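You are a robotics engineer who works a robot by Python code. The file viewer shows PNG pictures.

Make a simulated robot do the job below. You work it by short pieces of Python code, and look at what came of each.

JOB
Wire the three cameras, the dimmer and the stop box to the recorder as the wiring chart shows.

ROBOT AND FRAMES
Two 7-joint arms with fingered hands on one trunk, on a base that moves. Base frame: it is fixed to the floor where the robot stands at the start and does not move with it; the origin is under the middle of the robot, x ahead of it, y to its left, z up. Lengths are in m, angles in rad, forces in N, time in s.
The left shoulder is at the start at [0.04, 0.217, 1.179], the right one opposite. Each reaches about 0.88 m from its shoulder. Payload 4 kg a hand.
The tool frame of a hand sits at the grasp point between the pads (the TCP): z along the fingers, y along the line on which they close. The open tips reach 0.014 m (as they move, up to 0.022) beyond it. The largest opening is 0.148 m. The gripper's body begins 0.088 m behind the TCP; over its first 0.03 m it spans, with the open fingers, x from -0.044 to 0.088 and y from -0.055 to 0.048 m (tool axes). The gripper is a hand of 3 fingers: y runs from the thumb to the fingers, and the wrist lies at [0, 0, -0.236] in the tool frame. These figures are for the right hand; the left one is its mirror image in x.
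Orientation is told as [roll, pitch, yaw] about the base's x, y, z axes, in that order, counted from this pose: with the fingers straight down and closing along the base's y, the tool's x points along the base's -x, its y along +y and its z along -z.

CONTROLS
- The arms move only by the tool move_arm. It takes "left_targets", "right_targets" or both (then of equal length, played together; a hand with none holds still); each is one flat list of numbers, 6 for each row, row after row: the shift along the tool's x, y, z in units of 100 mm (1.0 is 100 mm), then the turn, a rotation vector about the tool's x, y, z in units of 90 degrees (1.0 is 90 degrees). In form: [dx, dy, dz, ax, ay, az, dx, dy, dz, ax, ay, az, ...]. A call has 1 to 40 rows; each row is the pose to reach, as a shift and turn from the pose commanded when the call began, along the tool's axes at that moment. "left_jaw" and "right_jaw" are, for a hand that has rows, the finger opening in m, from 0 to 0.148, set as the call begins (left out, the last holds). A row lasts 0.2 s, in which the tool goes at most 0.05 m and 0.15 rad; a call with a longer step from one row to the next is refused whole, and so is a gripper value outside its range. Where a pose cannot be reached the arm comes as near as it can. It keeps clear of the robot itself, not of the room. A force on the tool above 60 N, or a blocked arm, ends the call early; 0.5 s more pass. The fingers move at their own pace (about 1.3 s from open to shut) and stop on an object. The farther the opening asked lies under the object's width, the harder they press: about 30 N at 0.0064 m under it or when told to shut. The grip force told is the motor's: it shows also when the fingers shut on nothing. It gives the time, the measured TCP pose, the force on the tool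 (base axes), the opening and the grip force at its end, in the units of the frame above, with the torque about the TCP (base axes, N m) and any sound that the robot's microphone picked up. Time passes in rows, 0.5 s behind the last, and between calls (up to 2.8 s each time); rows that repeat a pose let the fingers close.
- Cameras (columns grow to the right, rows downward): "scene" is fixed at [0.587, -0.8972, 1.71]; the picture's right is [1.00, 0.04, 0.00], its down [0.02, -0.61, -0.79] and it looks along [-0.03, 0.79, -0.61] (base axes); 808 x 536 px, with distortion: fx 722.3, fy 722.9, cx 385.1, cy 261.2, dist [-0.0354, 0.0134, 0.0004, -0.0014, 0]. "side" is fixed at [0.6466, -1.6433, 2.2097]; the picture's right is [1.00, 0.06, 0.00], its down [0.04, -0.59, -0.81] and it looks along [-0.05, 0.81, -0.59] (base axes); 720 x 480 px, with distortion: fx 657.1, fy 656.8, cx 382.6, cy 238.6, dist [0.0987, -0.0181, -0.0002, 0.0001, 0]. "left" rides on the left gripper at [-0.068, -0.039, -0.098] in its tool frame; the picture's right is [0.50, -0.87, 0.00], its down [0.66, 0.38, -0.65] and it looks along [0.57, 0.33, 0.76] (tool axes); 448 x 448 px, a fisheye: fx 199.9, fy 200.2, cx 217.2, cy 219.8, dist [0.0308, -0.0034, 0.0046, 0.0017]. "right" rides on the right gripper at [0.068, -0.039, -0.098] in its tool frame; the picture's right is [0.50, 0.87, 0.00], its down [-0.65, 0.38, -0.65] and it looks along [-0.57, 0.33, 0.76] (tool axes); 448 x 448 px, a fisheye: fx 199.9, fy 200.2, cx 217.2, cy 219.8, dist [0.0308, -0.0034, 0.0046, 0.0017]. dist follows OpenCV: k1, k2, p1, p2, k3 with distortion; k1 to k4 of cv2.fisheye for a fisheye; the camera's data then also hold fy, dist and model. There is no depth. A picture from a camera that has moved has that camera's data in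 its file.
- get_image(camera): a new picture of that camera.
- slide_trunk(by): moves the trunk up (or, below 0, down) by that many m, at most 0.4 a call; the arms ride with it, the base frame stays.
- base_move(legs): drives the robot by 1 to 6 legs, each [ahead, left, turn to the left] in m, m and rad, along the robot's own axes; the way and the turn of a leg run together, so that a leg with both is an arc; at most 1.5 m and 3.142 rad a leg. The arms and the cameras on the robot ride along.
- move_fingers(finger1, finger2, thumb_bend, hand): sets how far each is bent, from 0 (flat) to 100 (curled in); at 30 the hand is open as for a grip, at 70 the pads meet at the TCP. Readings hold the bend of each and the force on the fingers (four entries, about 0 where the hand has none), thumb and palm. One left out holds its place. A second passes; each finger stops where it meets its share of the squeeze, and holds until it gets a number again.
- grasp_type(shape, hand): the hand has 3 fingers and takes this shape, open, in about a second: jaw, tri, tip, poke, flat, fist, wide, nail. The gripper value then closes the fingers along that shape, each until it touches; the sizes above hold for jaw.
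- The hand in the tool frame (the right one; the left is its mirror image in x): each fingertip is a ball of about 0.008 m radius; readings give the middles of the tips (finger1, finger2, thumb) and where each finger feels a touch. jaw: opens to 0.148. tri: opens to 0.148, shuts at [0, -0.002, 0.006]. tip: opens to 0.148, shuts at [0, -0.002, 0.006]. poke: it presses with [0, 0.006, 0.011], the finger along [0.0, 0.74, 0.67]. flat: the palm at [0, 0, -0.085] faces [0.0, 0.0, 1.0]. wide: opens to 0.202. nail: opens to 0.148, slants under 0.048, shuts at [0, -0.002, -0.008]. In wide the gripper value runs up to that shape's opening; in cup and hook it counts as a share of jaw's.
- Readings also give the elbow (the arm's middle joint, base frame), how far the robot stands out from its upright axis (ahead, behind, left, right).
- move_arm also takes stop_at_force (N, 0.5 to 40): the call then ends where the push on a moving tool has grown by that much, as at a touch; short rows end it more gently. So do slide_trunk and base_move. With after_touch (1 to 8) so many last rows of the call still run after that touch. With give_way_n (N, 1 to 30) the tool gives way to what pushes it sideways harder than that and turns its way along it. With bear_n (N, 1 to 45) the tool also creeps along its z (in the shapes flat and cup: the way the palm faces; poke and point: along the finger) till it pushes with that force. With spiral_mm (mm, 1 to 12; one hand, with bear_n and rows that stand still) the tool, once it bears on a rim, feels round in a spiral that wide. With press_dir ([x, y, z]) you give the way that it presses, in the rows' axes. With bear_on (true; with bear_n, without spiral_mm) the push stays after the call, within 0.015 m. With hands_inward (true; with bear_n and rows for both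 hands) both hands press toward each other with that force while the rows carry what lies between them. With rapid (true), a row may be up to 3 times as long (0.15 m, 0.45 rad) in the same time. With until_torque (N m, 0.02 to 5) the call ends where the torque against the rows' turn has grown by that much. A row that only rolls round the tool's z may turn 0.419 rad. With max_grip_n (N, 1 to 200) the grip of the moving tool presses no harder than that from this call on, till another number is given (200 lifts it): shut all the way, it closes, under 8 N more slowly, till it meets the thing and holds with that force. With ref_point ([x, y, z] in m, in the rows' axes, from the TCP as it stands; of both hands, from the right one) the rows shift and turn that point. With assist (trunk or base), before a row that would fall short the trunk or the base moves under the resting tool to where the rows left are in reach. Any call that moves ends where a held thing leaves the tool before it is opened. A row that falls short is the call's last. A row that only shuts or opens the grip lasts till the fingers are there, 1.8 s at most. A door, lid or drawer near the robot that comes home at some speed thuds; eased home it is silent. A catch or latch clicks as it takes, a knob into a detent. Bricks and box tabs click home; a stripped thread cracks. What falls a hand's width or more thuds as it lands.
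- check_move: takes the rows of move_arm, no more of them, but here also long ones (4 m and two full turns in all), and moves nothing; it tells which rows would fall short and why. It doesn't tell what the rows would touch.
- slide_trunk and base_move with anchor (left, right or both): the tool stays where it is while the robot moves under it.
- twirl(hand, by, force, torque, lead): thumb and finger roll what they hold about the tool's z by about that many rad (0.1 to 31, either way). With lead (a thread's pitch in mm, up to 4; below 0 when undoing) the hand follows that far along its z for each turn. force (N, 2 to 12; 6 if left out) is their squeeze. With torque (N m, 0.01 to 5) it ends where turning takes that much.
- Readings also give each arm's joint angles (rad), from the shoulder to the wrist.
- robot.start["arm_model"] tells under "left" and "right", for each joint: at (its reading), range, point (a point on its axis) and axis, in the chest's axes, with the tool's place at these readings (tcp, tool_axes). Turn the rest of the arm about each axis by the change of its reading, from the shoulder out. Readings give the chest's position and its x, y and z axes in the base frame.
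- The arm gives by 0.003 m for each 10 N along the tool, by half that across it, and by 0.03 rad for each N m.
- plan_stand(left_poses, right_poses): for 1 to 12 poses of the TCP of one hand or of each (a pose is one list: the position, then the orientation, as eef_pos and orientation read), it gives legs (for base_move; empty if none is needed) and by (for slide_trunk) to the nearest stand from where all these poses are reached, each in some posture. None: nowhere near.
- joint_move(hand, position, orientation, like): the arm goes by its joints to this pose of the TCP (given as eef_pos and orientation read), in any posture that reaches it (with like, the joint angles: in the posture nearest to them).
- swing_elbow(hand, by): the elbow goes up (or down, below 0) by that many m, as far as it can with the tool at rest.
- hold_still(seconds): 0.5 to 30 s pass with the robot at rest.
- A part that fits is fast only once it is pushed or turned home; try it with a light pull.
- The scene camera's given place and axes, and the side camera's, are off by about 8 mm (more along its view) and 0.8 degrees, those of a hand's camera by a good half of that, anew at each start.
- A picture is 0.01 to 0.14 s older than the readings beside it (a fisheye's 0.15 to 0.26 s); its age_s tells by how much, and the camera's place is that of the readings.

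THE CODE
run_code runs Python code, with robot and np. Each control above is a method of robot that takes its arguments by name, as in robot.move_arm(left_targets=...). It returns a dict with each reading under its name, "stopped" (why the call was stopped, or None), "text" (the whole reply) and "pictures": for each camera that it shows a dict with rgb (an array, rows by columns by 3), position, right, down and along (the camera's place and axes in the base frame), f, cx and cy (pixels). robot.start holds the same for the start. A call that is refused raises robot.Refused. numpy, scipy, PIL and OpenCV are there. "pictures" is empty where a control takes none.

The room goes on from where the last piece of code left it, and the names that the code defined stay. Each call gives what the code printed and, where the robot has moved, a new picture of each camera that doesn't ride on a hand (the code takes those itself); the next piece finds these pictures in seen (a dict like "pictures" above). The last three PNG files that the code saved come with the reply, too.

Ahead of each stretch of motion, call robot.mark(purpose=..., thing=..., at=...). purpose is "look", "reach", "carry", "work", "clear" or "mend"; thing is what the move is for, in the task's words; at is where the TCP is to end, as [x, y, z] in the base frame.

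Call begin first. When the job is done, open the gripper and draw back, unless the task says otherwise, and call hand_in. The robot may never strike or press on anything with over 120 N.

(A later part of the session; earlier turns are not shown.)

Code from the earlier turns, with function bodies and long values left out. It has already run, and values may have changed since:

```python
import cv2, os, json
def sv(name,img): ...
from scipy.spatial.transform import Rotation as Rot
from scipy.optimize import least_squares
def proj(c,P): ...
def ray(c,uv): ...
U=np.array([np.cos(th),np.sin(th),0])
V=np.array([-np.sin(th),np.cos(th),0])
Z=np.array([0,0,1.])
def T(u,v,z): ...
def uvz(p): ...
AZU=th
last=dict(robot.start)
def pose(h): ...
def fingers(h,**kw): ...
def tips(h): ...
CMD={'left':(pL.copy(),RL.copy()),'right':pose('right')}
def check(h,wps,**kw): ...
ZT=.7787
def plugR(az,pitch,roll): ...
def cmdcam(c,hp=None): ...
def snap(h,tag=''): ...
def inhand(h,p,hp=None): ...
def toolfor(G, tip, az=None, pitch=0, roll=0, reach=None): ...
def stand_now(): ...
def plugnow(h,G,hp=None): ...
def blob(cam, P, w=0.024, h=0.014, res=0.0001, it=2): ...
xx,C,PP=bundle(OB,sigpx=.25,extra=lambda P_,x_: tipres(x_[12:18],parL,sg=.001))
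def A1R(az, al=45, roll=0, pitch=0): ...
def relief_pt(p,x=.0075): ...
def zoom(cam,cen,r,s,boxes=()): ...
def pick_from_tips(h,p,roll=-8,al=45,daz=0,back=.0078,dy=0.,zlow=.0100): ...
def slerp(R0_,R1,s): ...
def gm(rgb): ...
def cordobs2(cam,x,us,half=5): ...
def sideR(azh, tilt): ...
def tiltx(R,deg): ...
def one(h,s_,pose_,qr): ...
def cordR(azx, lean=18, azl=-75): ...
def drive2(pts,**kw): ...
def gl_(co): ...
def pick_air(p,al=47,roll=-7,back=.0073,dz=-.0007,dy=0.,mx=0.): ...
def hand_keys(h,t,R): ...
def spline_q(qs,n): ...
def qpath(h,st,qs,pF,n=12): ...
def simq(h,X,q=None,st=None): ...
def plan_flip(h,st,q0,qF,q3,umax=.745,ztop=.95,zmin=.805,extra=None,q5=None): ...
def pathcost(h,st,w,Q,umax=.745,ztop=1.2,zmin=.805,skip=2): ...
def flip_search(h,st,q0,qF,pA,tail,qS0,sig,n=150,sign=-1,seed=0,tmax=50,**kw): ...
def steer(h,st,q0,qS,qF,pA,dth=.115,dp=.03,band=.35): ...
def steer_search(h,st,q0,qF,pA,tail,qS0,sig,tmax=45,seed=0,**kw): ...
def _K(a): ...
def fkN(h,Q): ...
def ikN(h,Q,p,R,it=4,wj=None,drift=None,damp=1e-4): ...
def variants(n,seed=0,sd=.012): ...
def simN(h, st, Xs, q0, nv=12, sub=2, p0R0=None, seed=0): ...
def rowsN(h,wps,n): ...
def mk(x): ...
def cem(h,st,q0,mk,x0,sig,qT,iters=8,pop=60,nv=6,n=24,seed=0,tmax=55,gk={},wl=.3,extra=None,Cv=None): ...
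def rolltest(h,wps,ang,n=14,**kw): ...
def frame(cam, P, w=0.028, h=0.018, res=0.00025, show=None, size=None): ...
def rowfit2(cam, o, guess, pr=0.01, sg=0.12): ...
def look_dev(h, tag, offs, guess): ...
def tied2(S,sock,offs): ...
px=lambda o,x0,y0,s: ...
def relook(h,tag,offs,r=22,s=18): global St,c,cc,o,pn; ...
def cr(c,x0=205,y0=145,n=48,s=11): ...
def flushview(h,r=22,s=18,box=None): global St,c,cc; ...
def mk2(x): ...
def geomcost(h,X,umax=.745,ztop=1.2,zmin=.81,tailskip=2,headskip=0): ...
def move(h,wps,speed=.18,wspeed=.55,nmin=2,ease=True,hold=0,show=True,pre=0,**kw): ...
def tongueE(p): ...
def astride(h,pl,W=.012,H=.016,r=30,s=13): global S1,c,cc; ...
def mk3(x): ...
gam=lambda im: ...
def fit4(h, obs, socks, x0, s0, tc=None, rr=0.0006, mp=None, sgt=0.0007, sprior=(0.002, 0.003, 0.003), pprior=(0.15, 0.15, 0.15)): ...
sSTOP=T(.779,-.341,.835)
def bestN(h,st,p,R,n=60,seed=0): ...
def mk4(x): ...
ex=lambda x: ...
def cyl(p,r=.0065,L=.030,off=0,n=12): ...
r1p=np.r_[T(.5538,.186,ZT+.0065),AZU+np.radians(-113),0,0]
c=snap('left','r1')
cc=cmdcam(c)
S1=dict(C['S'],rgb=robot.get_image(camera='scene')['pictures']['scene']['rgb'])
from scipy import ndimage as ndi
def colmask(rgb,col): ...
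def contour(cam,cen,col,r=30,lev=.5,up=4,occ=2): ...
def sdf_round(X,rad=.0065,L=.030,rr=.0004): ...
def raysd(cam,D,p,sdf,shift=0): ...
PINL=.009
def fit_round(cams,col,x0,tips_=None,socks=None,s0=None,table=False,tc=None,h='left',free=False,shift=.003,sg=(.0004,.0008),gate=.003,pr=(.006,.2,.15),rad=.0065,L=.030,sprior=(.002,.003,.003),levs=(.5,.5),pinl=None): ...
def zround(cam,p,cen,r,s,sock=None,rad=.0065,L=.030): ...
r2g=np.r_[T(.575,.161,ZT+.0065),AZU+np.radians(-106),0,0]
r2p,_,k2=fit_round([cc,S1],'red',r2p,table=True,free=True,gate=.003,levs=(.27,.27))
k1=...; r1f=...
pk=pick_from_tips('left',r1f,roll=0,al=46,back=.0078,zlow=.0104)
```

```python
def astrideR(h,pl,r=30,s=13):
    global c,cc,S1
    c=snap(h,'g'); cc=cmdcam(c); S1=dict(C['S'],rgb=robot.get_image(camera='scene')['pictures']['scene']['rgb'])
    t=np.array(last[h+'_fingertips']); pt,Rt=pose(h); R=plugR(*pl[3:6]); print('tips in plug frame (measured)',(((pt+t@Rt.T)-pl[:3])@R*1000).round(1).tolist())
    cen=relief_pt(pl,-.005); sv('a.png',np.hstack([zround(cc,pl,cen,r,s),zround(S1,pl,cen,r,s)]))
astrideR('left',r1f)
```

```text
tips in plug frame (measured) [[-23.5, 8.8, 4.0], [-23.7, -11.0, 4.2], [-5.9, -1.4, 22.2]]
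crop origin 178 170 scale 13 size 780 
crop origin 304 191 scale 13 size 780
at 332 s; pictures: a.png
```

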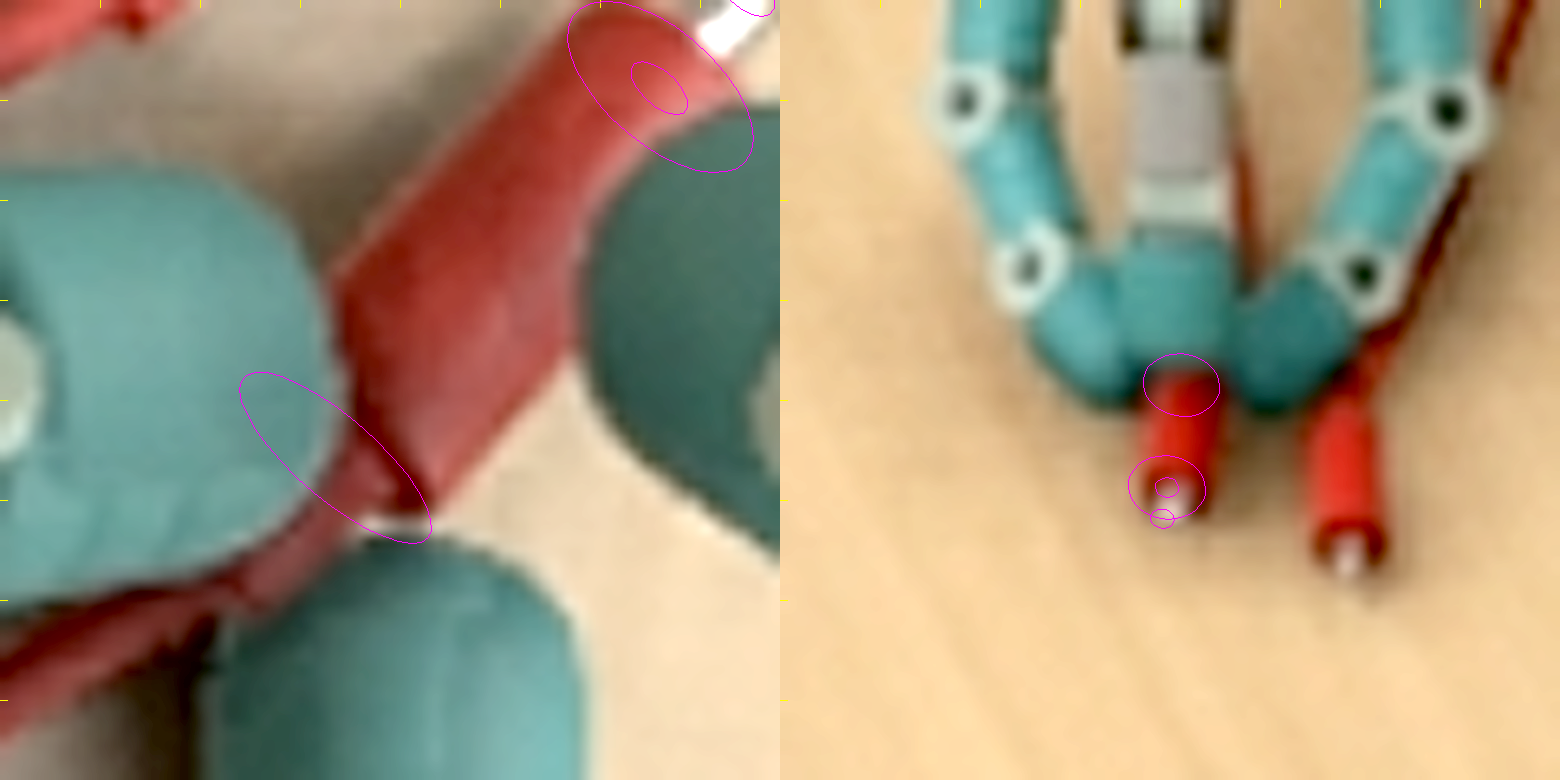

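```python
fingers('left',finger1=71,finger2=71); print(last['left_fingertips'])
```

```text
bend [70.0, 70.0, 63.0] rho [0.0079 0.0083 0.0193] z [0.0056 0.0056 0.0066] ff [6.0, 6.2, 0.0, 0.0, 0.0, 0.0] w 0.0092 gf 6.6 {'left_touch': [[-0.0028, 0.0047, 0.0078], [0.0032, 0.0053, 0.008], None]}
[[-0.0074, 0.0029, 0.0056], [0.0078, 0.0029, 0.0056], [0.0006, -0.0193, 0.0066]]
at 333 s; pictures: scene, side
```

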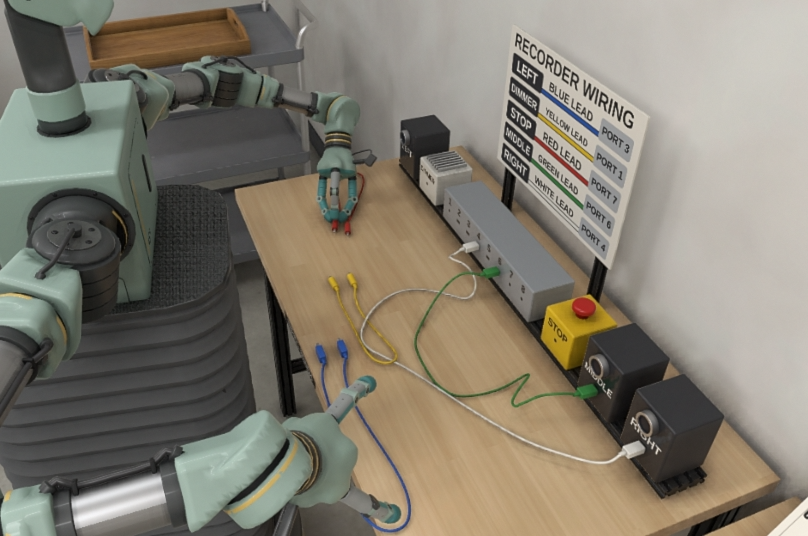

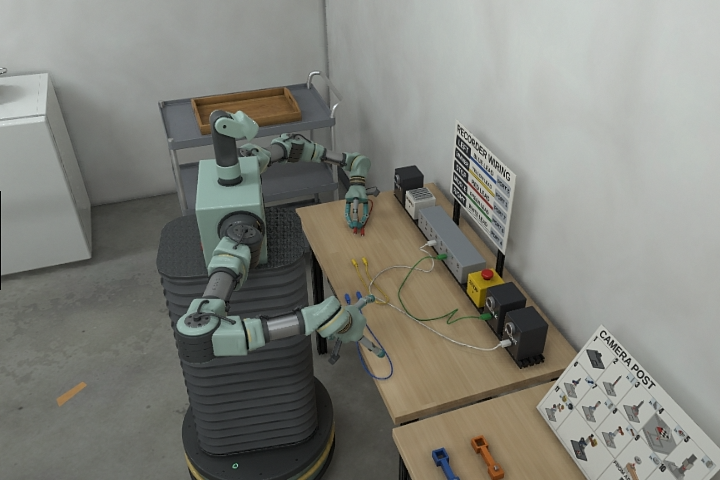

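```python
astrideR('left',r1f)
D1=dict(C['D'],rgb=robot.get_image(camera='side')['pictures']['side']['rgb'])
cen=T(.68,-.38,.80); sv('b.png',np.hstack([zoom(S1,cen,50,8),zoom(D1,cen,40,10)]))
```

```text
tips in plug frame (measured) [[-22.3, 6.5, 6.6], [-22.3, -8.7, 6.7], [-6.1, -1.5, 21.9]]
crop origin 178 170 scale 13 size 780 
crop origin 304 191 scale 13 size 780 
crop origin 464 334 scale 8 size 800 
crop origin 409 274 scale 10 size 800
at 333 s; pictures: a.png, b.png
```

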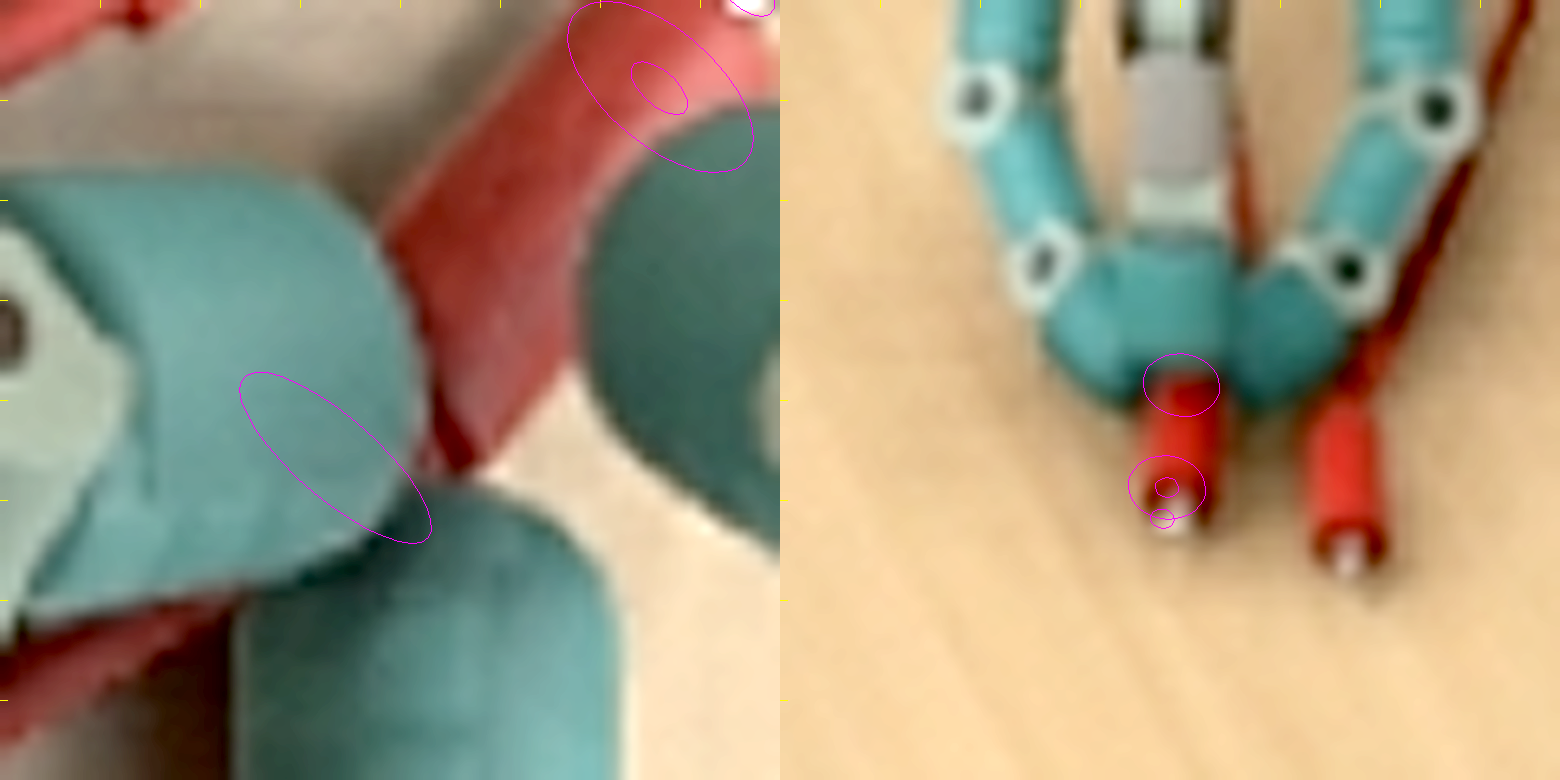

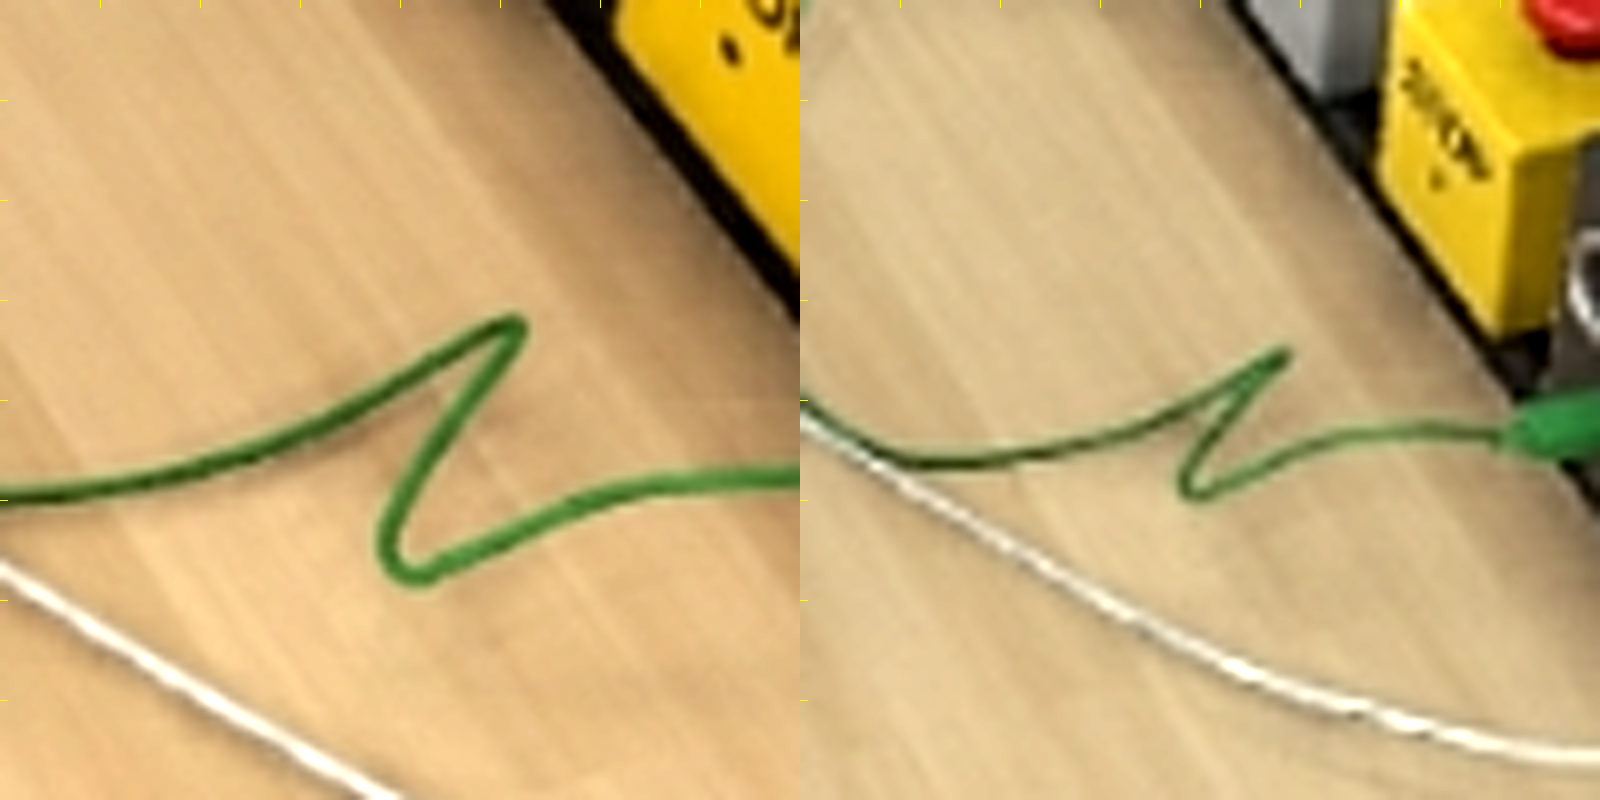

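```python
h='left'; tc=np.array(last['left_touch'][:2]); pg,_,k1=fit_round([cc,S1],'red',np.r_[r1f[:3]+T(0,-.003,.001),r1f[3:]],tc=tc,gate=.003,levs=(.27,.27),rad=.0063)
G=inhand(h,pg); print(G)
st=stand_now(); q0=np.array(last['left_joint angles']); p0,R0_=CMD[h]; sock=sSTOP.copy(); ROLL=np.radians(-35)
pi=toolfor(G,sock-.026*U,roll=ROLL); print(uvz(pi[0]),bestN(h,st,*pi),bestN(h,st,*toolfor(G,sock+.028*U,roll=ROLL)))
lift=(p0+.035*Z-.008*V,R0_); pA=(pi[0]-.028*U+.012*Z+.008*V,slerp(R0_,pi[1],.96))
def mk3(x):
    w=[lift]
    for k,s in enumerate((.25,.62)):
        w.append((T(*x[6*k:6*k+3]),Rot.from_rotvec(T(*x[6*k+3:6*k+6])).as_matrix()@slerp(R0_,pi[1],s)))
    return w+[pA,pi]
ex=lambda x:30*(max(0,.875-x[2])+max(0,.88-x[8])+max(0,x[0]-.56)+max(0,.53-x[0])+max(0,x[6]-.6)+max(0,.55-x[6]))
qT=np.array([1.15,.1,-1.55,1.15,0.5,-0.95,-0.85])
x0=np.array([.55,.06,.885,0,0,0,.58,-.17,.885,0,0,0])
xw,mu,Cv=cem(h,st,q0,mk3,x0,np.array([.01,.03,.012,.15,.15,.15]*2),qT,iters=20,pop=50,nv=10,n=26,extra=ex,gk=dict(headskip=3,tailskip=3,zmin=.80),tmax=35)
print(xw.round(3))
X,tt=rowsN(h,mk3(xw),26); H,E=simN(h,st,X[None],q0,nv=30,seed=99); print(H[0,0,::6].round(2),H[0,0,-1].round(2)); print((H[0,:,-1,5]<0).mean(),E.max())
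print(check(h,mk3(xw)+[toolfor(G,sock+.028*U,roll=ROLL)],speed=.13,wspeed=.5).split('\n')[0])
```

```text
centre [0.5523 0.1823 0.7871] az -112.9 pitch -1.3 rad 6.30 L 30.0 pts [96, 38] rms 0.26 sd [0.6 0.9 1.1] [1.  1.6] shift [0.9 0.2 0.4]
(array([-0.0005, -0.0095,  0.0255]), array([[-0.0022, -1.    , -0.0001],
       [-0.6779,  0.0015, -0.7352],
       [ 0.7352, -0.0016, -0.6779]]))
[ 0.7038 -0.3354  0.8437] {1: (0.15, [0.72, -0.16, -0.8, 1.24, 2.71, 1.19, 1.06]), -1: (0.41, [1.12, 0.01, -1.54, 1.24, 0.51, -1.16, -0.77])} {1: (0.08, [0.8, -0.25, -0.61, 0.97, 2.78, 0.98, 0.96]), -1: (0.35, [1.2, -0.05, -1.61, 0.97, 0.56, -0.9, -0.89])}
17 best 1.86 flip 1.00 step 0.16 L 4.3 popflip 0.99
[ 0.55   0.058  0.877 -0.235 -0.043  0.025  0.586 -0.13   0.889 -0.341 -0.106 -0.043]
[[ 0.97  1.09 -1.31  1.13 -1.45  1.75 -2.51]
 [ 1.01  1.14 -1.28  1.29 -1.43  1.72 -2.35]
 [ 0.86  1.19 -1.16  1.49 -1.17  1.41 -2.05]
 [ 0.67  1.18 -1.07  1.73 -0.86  0.91 -1.72]
 [ 0.61  1.05 -1.08  1.89 -0.7   0.41 -1.37]
 [ 0.85  0.86 -1.43  1.98 -0.47 -0.25 -1.01]
 [ 1.03  0.55 -1.6   1.94  0.08 -0.87 -0.93]
 [ 1.07  0.24 -1.54  1.7   0.42 -1.22 -0.84]
 [ 1.09  0.06 -1.49  1.4   0.53 -1.26 -0.81]] [ 1.09  0.01 -1.49  1.27  0.51 -1.2  -0.81]
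0.9333333333333333 0.177056669030137
every row is in reach
at 333 s; pictures: scene, side
```

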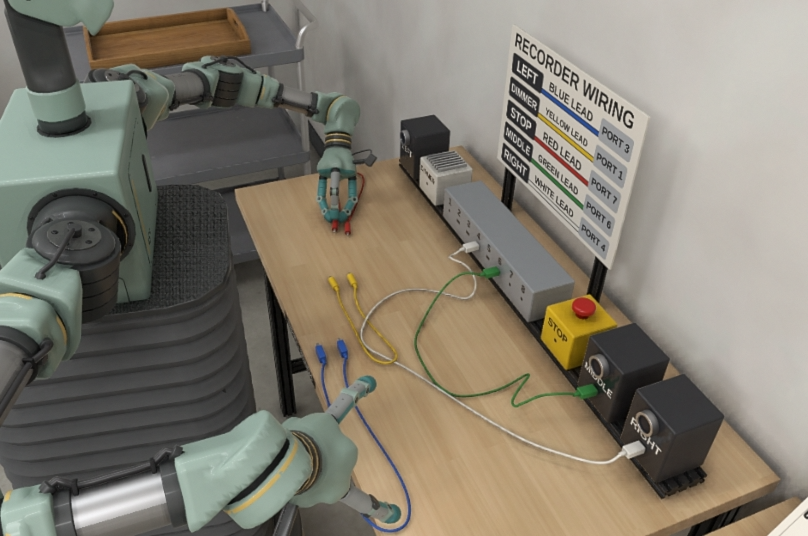

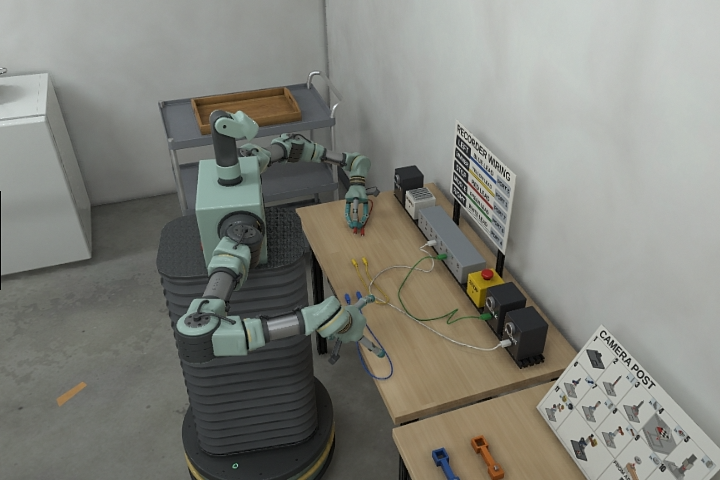

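```python
t_=rolltest(h,mk3(xw),-3.7,n=6,speed=.13,wspeed=.5); print(t_)
if t_.startswith('every'):
    robot.mark(purpose='carry',thing='red plug to the STOP box socket',at=[float(a) for a in pi[0]])
    r=move('left',mk3(xw),speed=.13,wspeed=.5,hold=3); tips('left'); print(last['left_fingertips'])
```

```text
25 rows + 6 x -0.62
every row is in reach
t 338.9 left uvz [ 0.7046 -0.3342  0.8436] F [ 0.  -0.4 -0.6] w 0.0108 gf 5.0 q [ 1.08  0.02 -1.47  1.3   0.49 -1.21 -0.81]
  rows 28 err mm [ 0.8  1.2 -0.1] rot [-0.002 -0.001 -0.004]
bend [71.0, 69.0, 63.0] rho [0.0069 0.0102 0.0193] z [0.0047 0.0061 0.0066] ff [4.7, 5.4, 0.1, 0.1, 0.0, 0.0] w 0.0108 gf 5.0 {'left_touch': [[0.0004, 0.0098, 0.0129], [0.0043, 0.0082, 0.013], None]}
[[-0.0039, 0.0057, 0.0047], [0.009, 0.0048, 0.0061], [0.0006, -0.0193, 0.0066]]
at 339 s; pictures: scene, side
```

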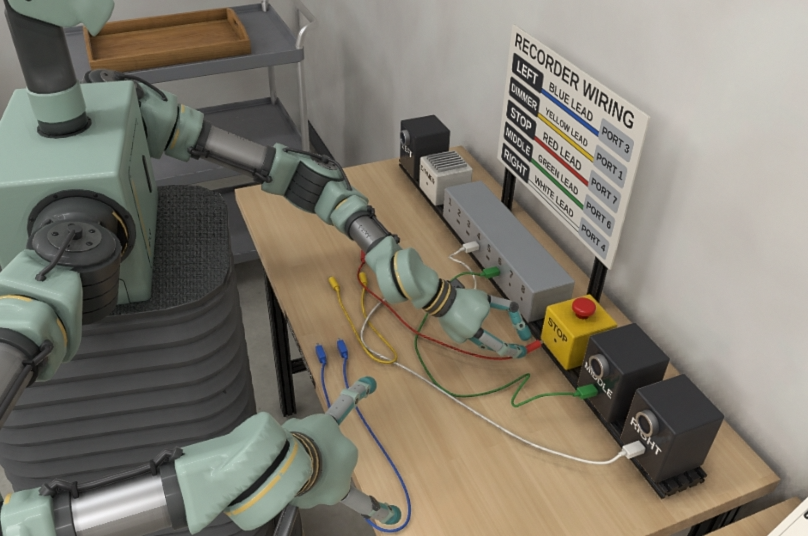

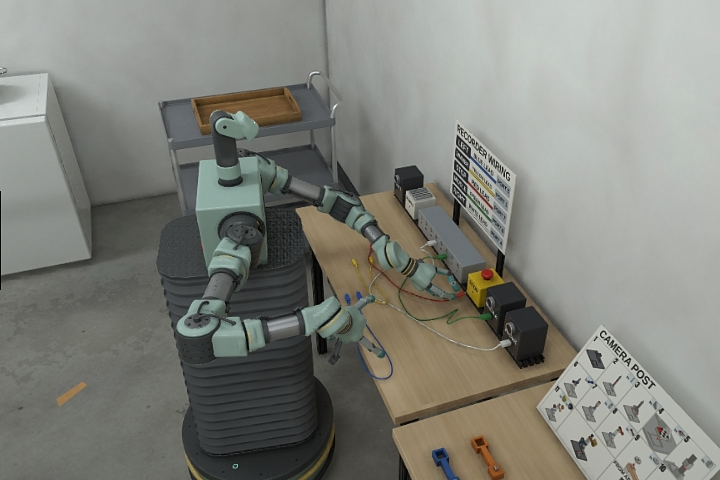

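```python
c=snap('left','stopA'); cc=cmdcam(c); S1=dict(C['S'],rgb=robot.get_image(camera='scene')['pictures']['scene']['rgb'])
pn=plugnow('left',G); cen=pn[:3]+.02*U
sv('a.png',np.hstack([zround(cc,pn,cen,42,10,sock),zround(S1,pn,cen,28,15,sock)]))
sv('b.png',cv2.resize(c['rgb'],(900,900),interpolation=cv2.INTER_CUBIC))
```

```text
crop origin 192 127 scale 10 size 840 
crop origin 512 315 scale 15 size 840
at 339 s; pictures: a.png, b.png
```

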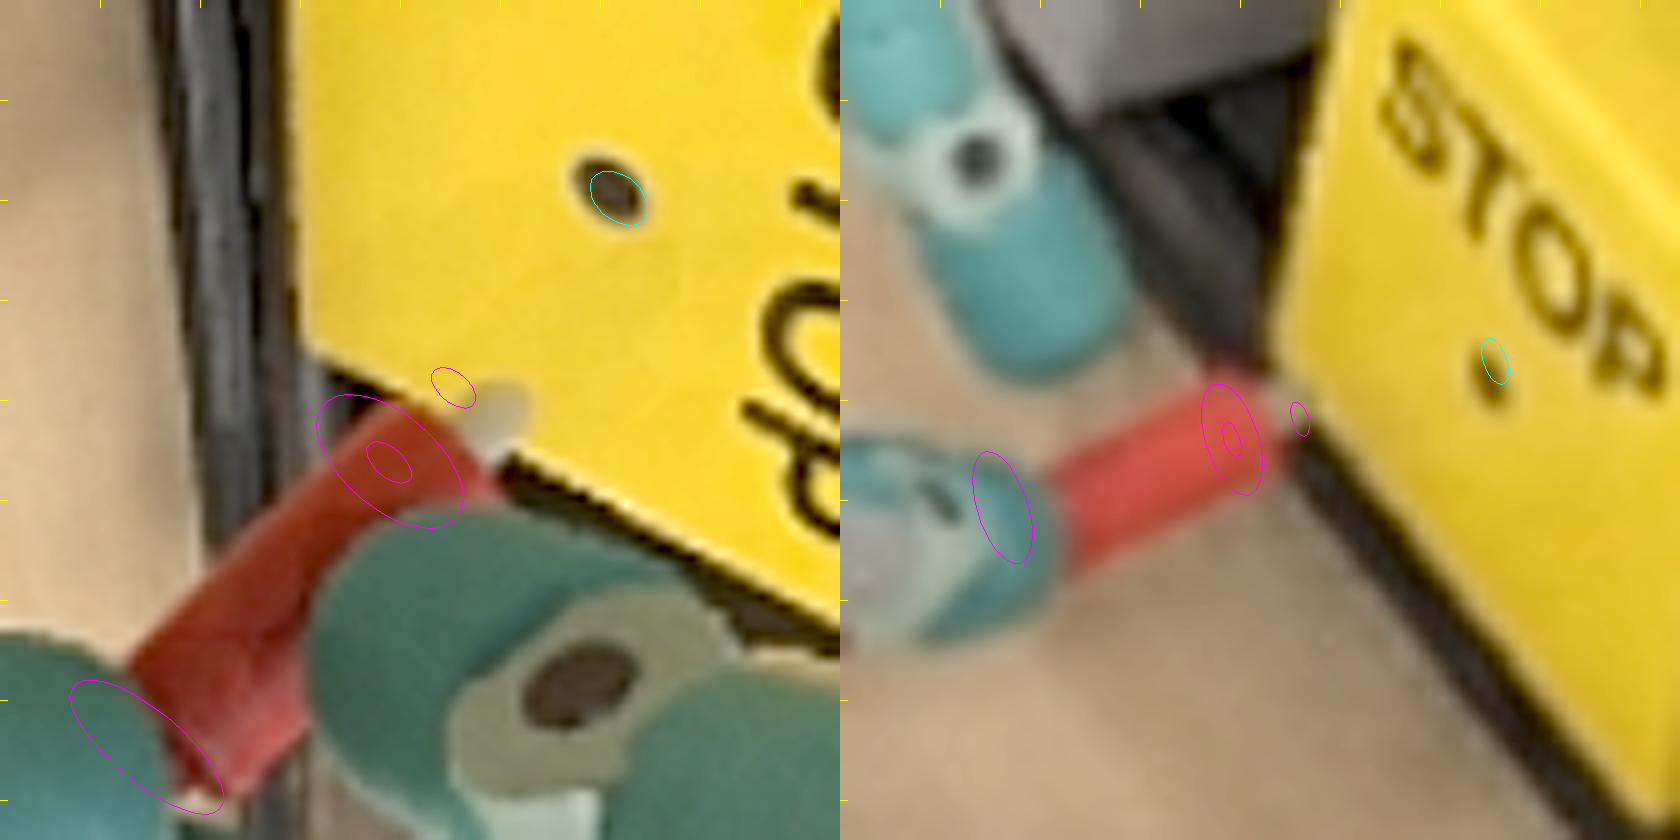

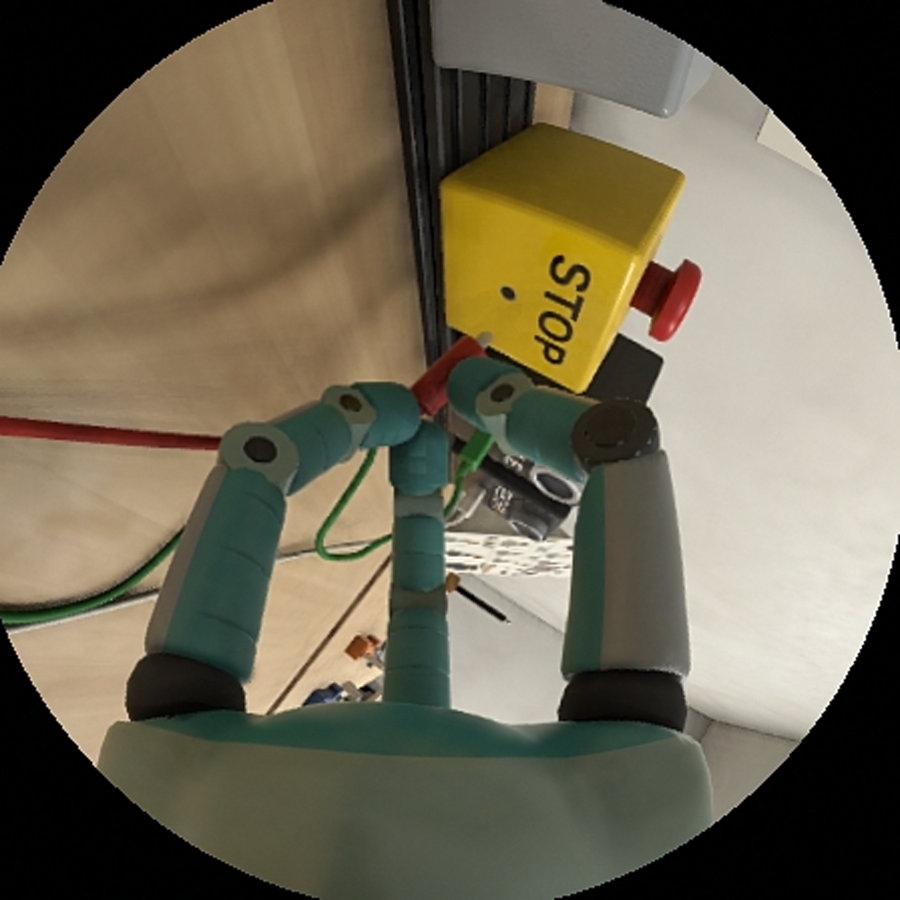

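```python
uvh=blob(cc,sock,w=.02,h=.016,it=4)[0]; uvs=blob(S1,sock-.003*Z,w=.02,h=.014,it=4)[0]; print(uvh,uvs)
x0=np.r_[pn[:3]+.002*Z+.002*U,pn[3],.1,0]
p,s_,k1=fit_round([cc,S1],'red',x0,tips_=[np.array([192+508/10-.5,127+403/10-.5]),None],socks=[uvh,uvs],s0=sock,gate=.004,levs=(.35,.3),rad=.0063,pr=(.008,.3,.3))
print('relief in tool',(CMD[h][1].T@(relief_pt(p,.007)-CMD[h][0])*1000).round(1),'axis',(CMD[h][1].T@plugR(*p[3:])[:,0]).round(2))
sv('a.png',np.hstack([zround(k1[0],p,cen,42,10,s_),zround(k1[1],p,cen,28,15,s_)]))
sv('b.png',np.hstack([gam(zoom(cc,relief_pt(p),35,12)),gam(zoom(S1,relief_pt(p),28,15))]))
```

```text
[252.449  145.5159] [554.7726 339.8987]
centre [ 0.7321 -0.3433  0.8361] az 6.7 pitch 5.6 rad 6.30 L 30.0 pts [148, 73] rms 0.70 sd [1.  0.7 0.5] [1.1 0.7] shift [-0.6 -0.2 -0.3]
tip-sock [-23.5   0.5   4.6] sock [ 0.7794 -0.341   0.8338] pinch None
relief in tool [ 2.9  5.8 14.3] axis [-0.04 -0.78  0.63]
crop origin 192 127 scale 10 size 840 
crop origin 512 315 scale 15 size 840 
crop origin 167 173 scale 12 size 840 
crop origin 494 323 scale 15 size 840
at 339 s; pictures: a.png, b.png
```

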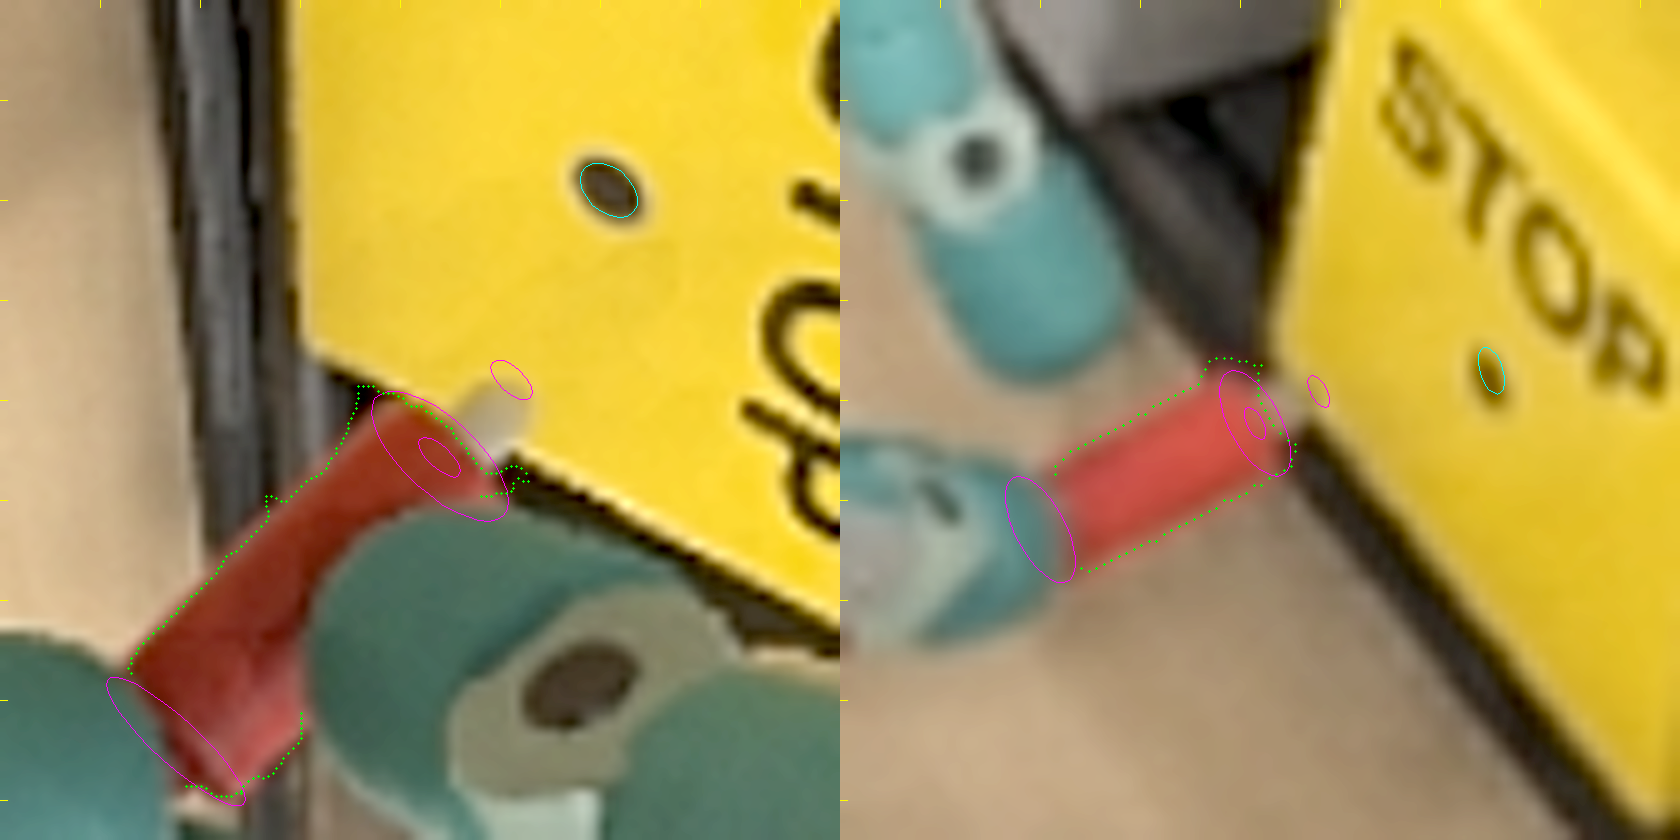

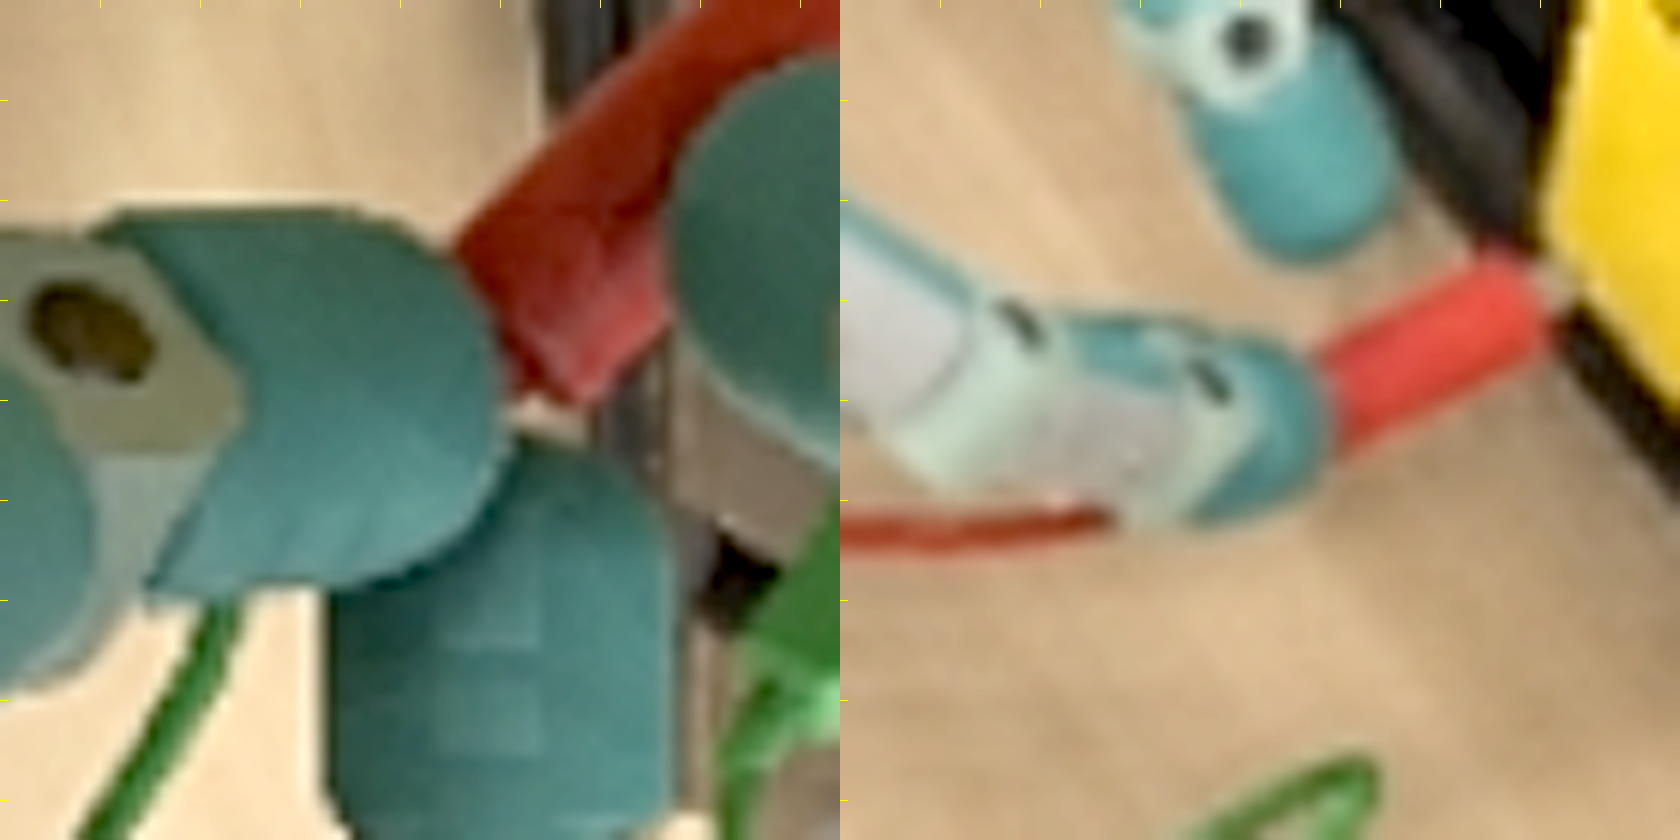

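```python
Gb=inhand('left',p); az_=-15
R_=A1R(az_,46,0); relT=CMD[h][1].T@(relief_pt(p,.007)-CMD[h][0])
Pd=T(.678,-.277,.7875); sd_=(Pd-R_@relT,R_); print(uvz(sd_[0]),[uvz(sd_[0]+R_@np.array(a)) for a in last['left_fingertips']])
w=[(CMD[h][0]*.35+sd_[0]*.65+.012*Z,slerp(CMD[h][1],R_,.8)),(sd_[0]+.006*Z,R_),sd_]
t_=check(h,w+[(sd_[0]-.01*Z,R_)],speed=.06,wspeed=.4).split('\n')[0]; print(t_)
if t_.startswith('every'):
    robot.mark(purpose='mend',thing='take the red plug deeper between the fingers',at=[float(a) for a in sd_[0]])
    r=move(h,w,speed=.06,wspeed=.4,hold=1); tips(h); print(last['left_fingertips'])
```

```text
[ 0.6727 -0.2725  0.8016] [array([ 0.6732, -0.2686,  0.7943]), array([ 0.6714, -0.2815,  0.7939]), array([ 0.6901, -0.2778,  0.8109])]
every row is in reach
t 341.4 left uvz [ 0.6736 -0.2717  0.8021] F [-0.3 -0.1  0.6] w 0.011 gf 5.1 q [ 1.17  0.07 -1.68  1.41  0.81 -1.49 -1.18]
  rows 11 err mm [0.9 0.8 0.5] rot [-0.002  0.004  0.004]
bend [71.0, 69.0, 63.0] rho [0.0076 0.0101 0.0193] z [0.004  0.0058 0.0066] ff [4.8, 5.3, 0.0, 0.1, 0.0, 0.0] w 0.011 gf 5.1 {'left_touch': [[0.0, 0.0096, 0.0124], [0.0052, 0.0079, 0.0118], None]}
[[-0.0039, 0.0065, 0.004], [0.0092, 0.0042, 0.0058], [0.0006, -0.0193, 0.0066]]
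at 341 s; pictures: scene, side
```

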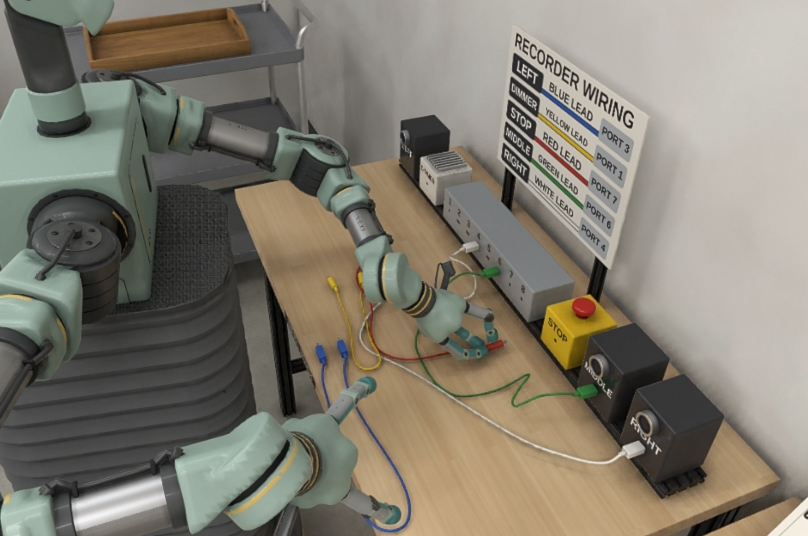

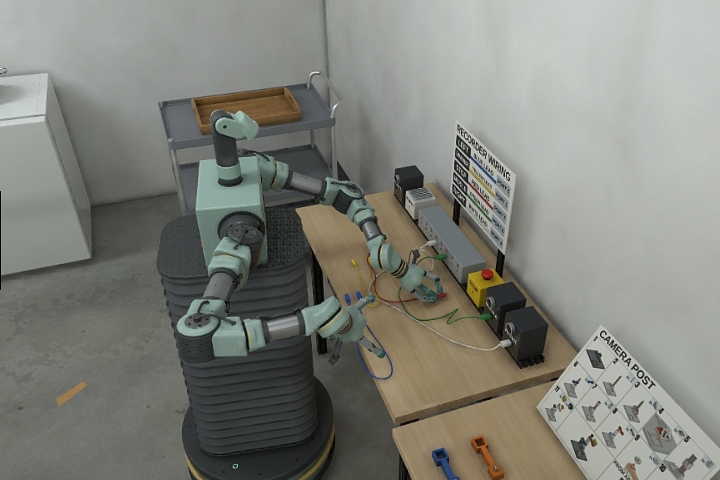

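```python
pn=plugnow(h,Gb); astrideR('left',pn,r=35,s=12)
```

```text
tips in plug frame (measured) [[-28.0, 11.2, 1.8], [-25.6, 0.5, 9.5], [-6.4, 15.1, 16.3]]
crop origin 179 161 scale 12 size 840 
crop origin 455 312 scale 12 size 840
at 341 s; pictures: a.png
```

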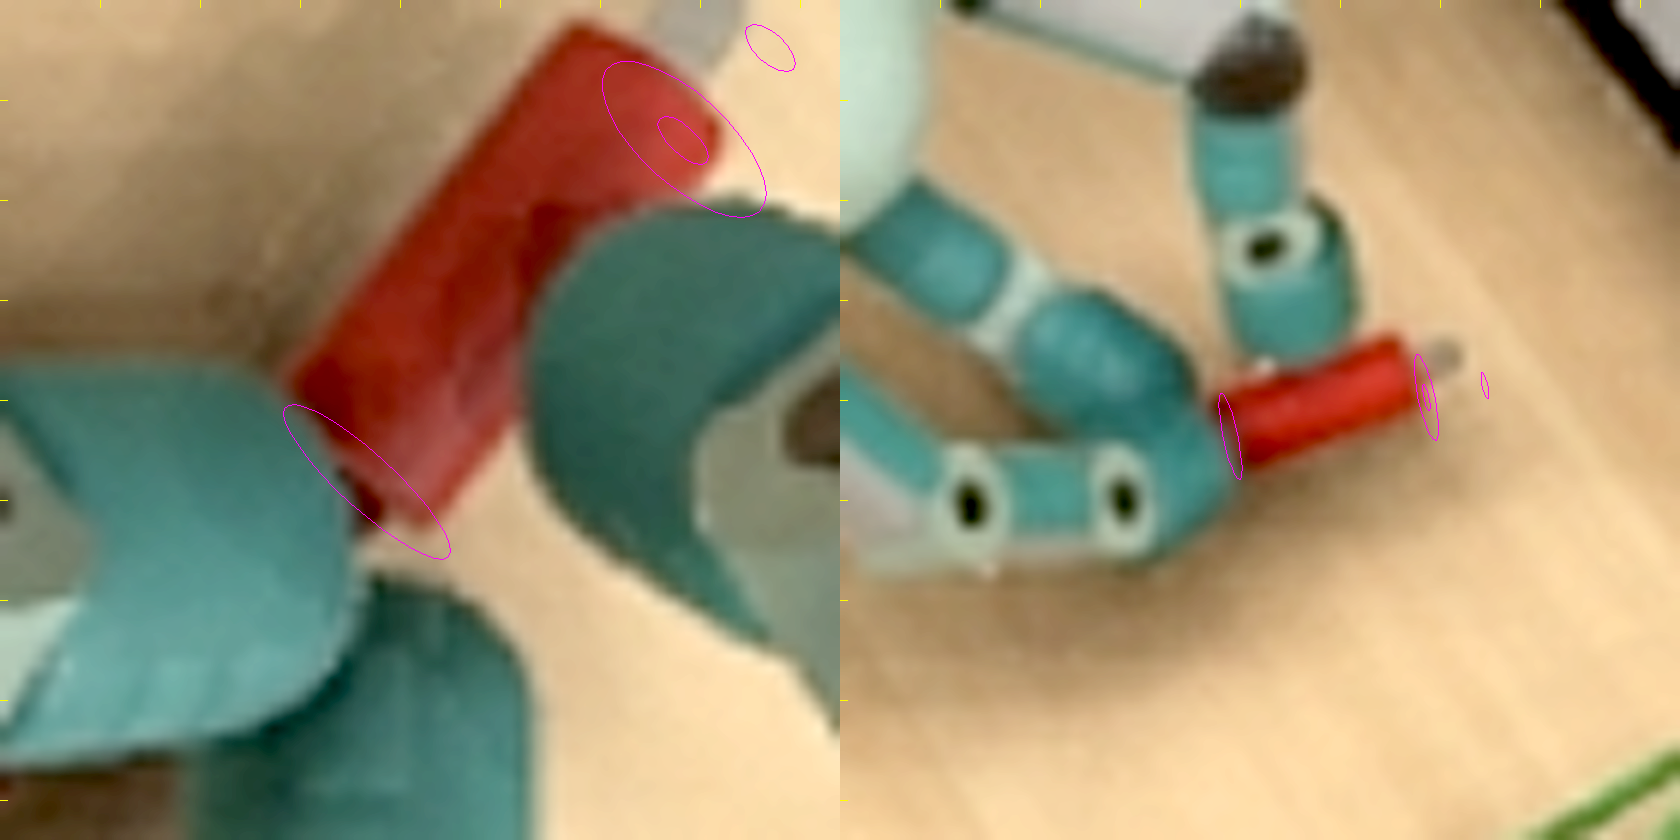

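```python
fingers('left',finger1=67,finger2=67); print(last['left_fingertips'])
```

```text
bend [67.0, 67.0, 63.0] rho [0.0131 0.0142 0.0193] z [0.0064 0.0064 0.0066] ff [0.0, 0.1, 0.0, 0.0, 0.1, 0.1] w 0.0148 gf 0.1 {'left_touch': [[0.0, 0.0096, 0.0124], [0.0052, 0.0079, 0.0118], None]}
[[-0.0116, 0.0061, 0.0064], [0.0124, 0.007, 0.0064], [0.0006, -0.0193, 0.0066]]
at 342 s; pictures: scene, side
```

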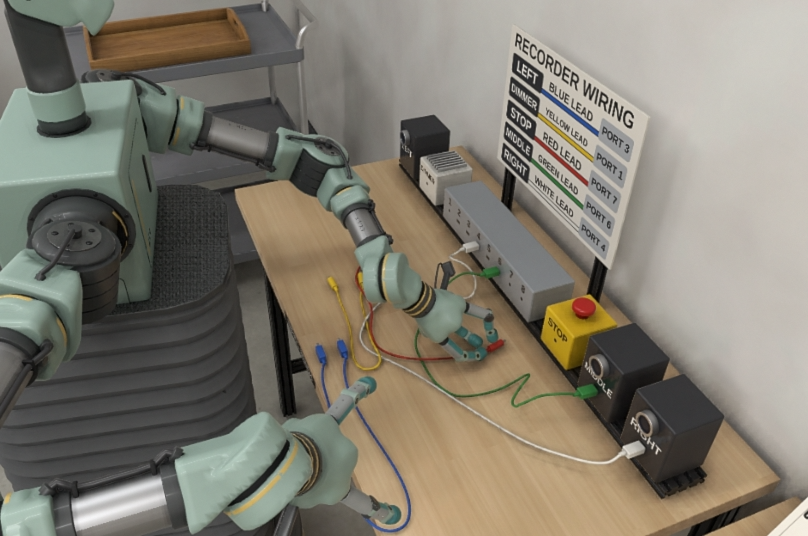

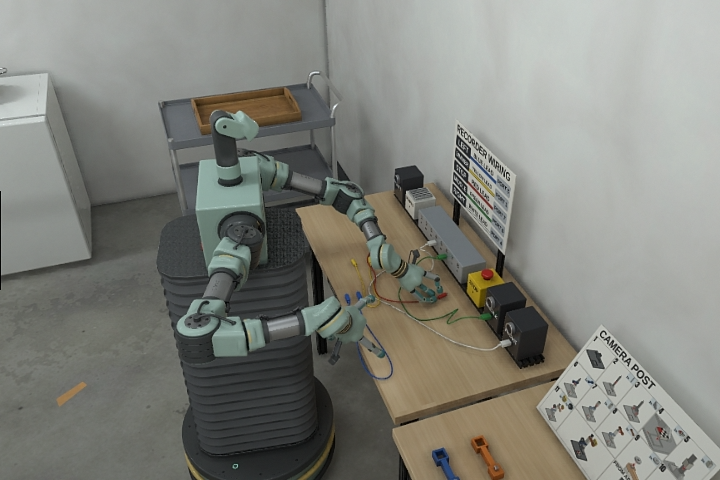

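```python
def colmask(rgb,col):
    f=rgb.astype(np.float32); R_,G_,B_=f[...,0],f[...,1],f[...,2]; S_=R_+G_+B_+9
    if col=='red': m=np.minimum(((R_-G_)/S_-.10)/.30,(R_-G_-12)/50)
    elif col=='yellow': m=np.minimum(((G_-B_)/S_-.09)/.17,(G_-B_-12)/50)
    elif col=='blue': m=((B_-np.maximum(R_,G_))/S_+.10)/.36
    teal=((G_-R_)/S_>.025)&((B_-G_)/S_<.04)
    return np.clip(m,0,1),teal
c=snap('left','g'); cc=cmdcam(c); S1=dict(C['S'],rgb=robot.get_image(camera='scene')['pictures']['scene']['rgb'])
x0=np.r_[T(.699,-.280,ZT+.007),AZU+np.radians(-10),0,0]
r1f,_,k1=fit_round([cc,S1],'red',x0,table=True,gate=.004,levs=(.3,.3),rad=.0063)
cen=relief_pt(r1f,-.005); sv('a.png',np.hstack([zround(k1[0],r1f,cen,35,12),zround(k1[1],r1f,cen,35,12)]))
t=np.array(last[h+'_fingertips']); pt,Rt=CMD[h]; print('tips in plug frame',(((pt+t@Rt.T)-r1f[:3])@plugR(*r1f[3:])*1000).round(1).tolist())
```

```text
centre [ 0.7042 -0.2752  0.7853] az 13.4 pitch -0.0 rad 6.30 L 30.0 pts [232, 64] rms 0.21 sd [0.5 0.3 0.7] [0.7 0.8] shift [-0.8 -0.4 -0.6]
crop origin 177 153 scale 12 size 840 
crop origin 456 313 scale 12 size 840 
tips in plug frame [[-24.2, 19.9, 7.5], [-36.2, -0.9, 6.8], [-14.3, 0.7, 25.6]]
at 342 s; pictures: a.png
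```

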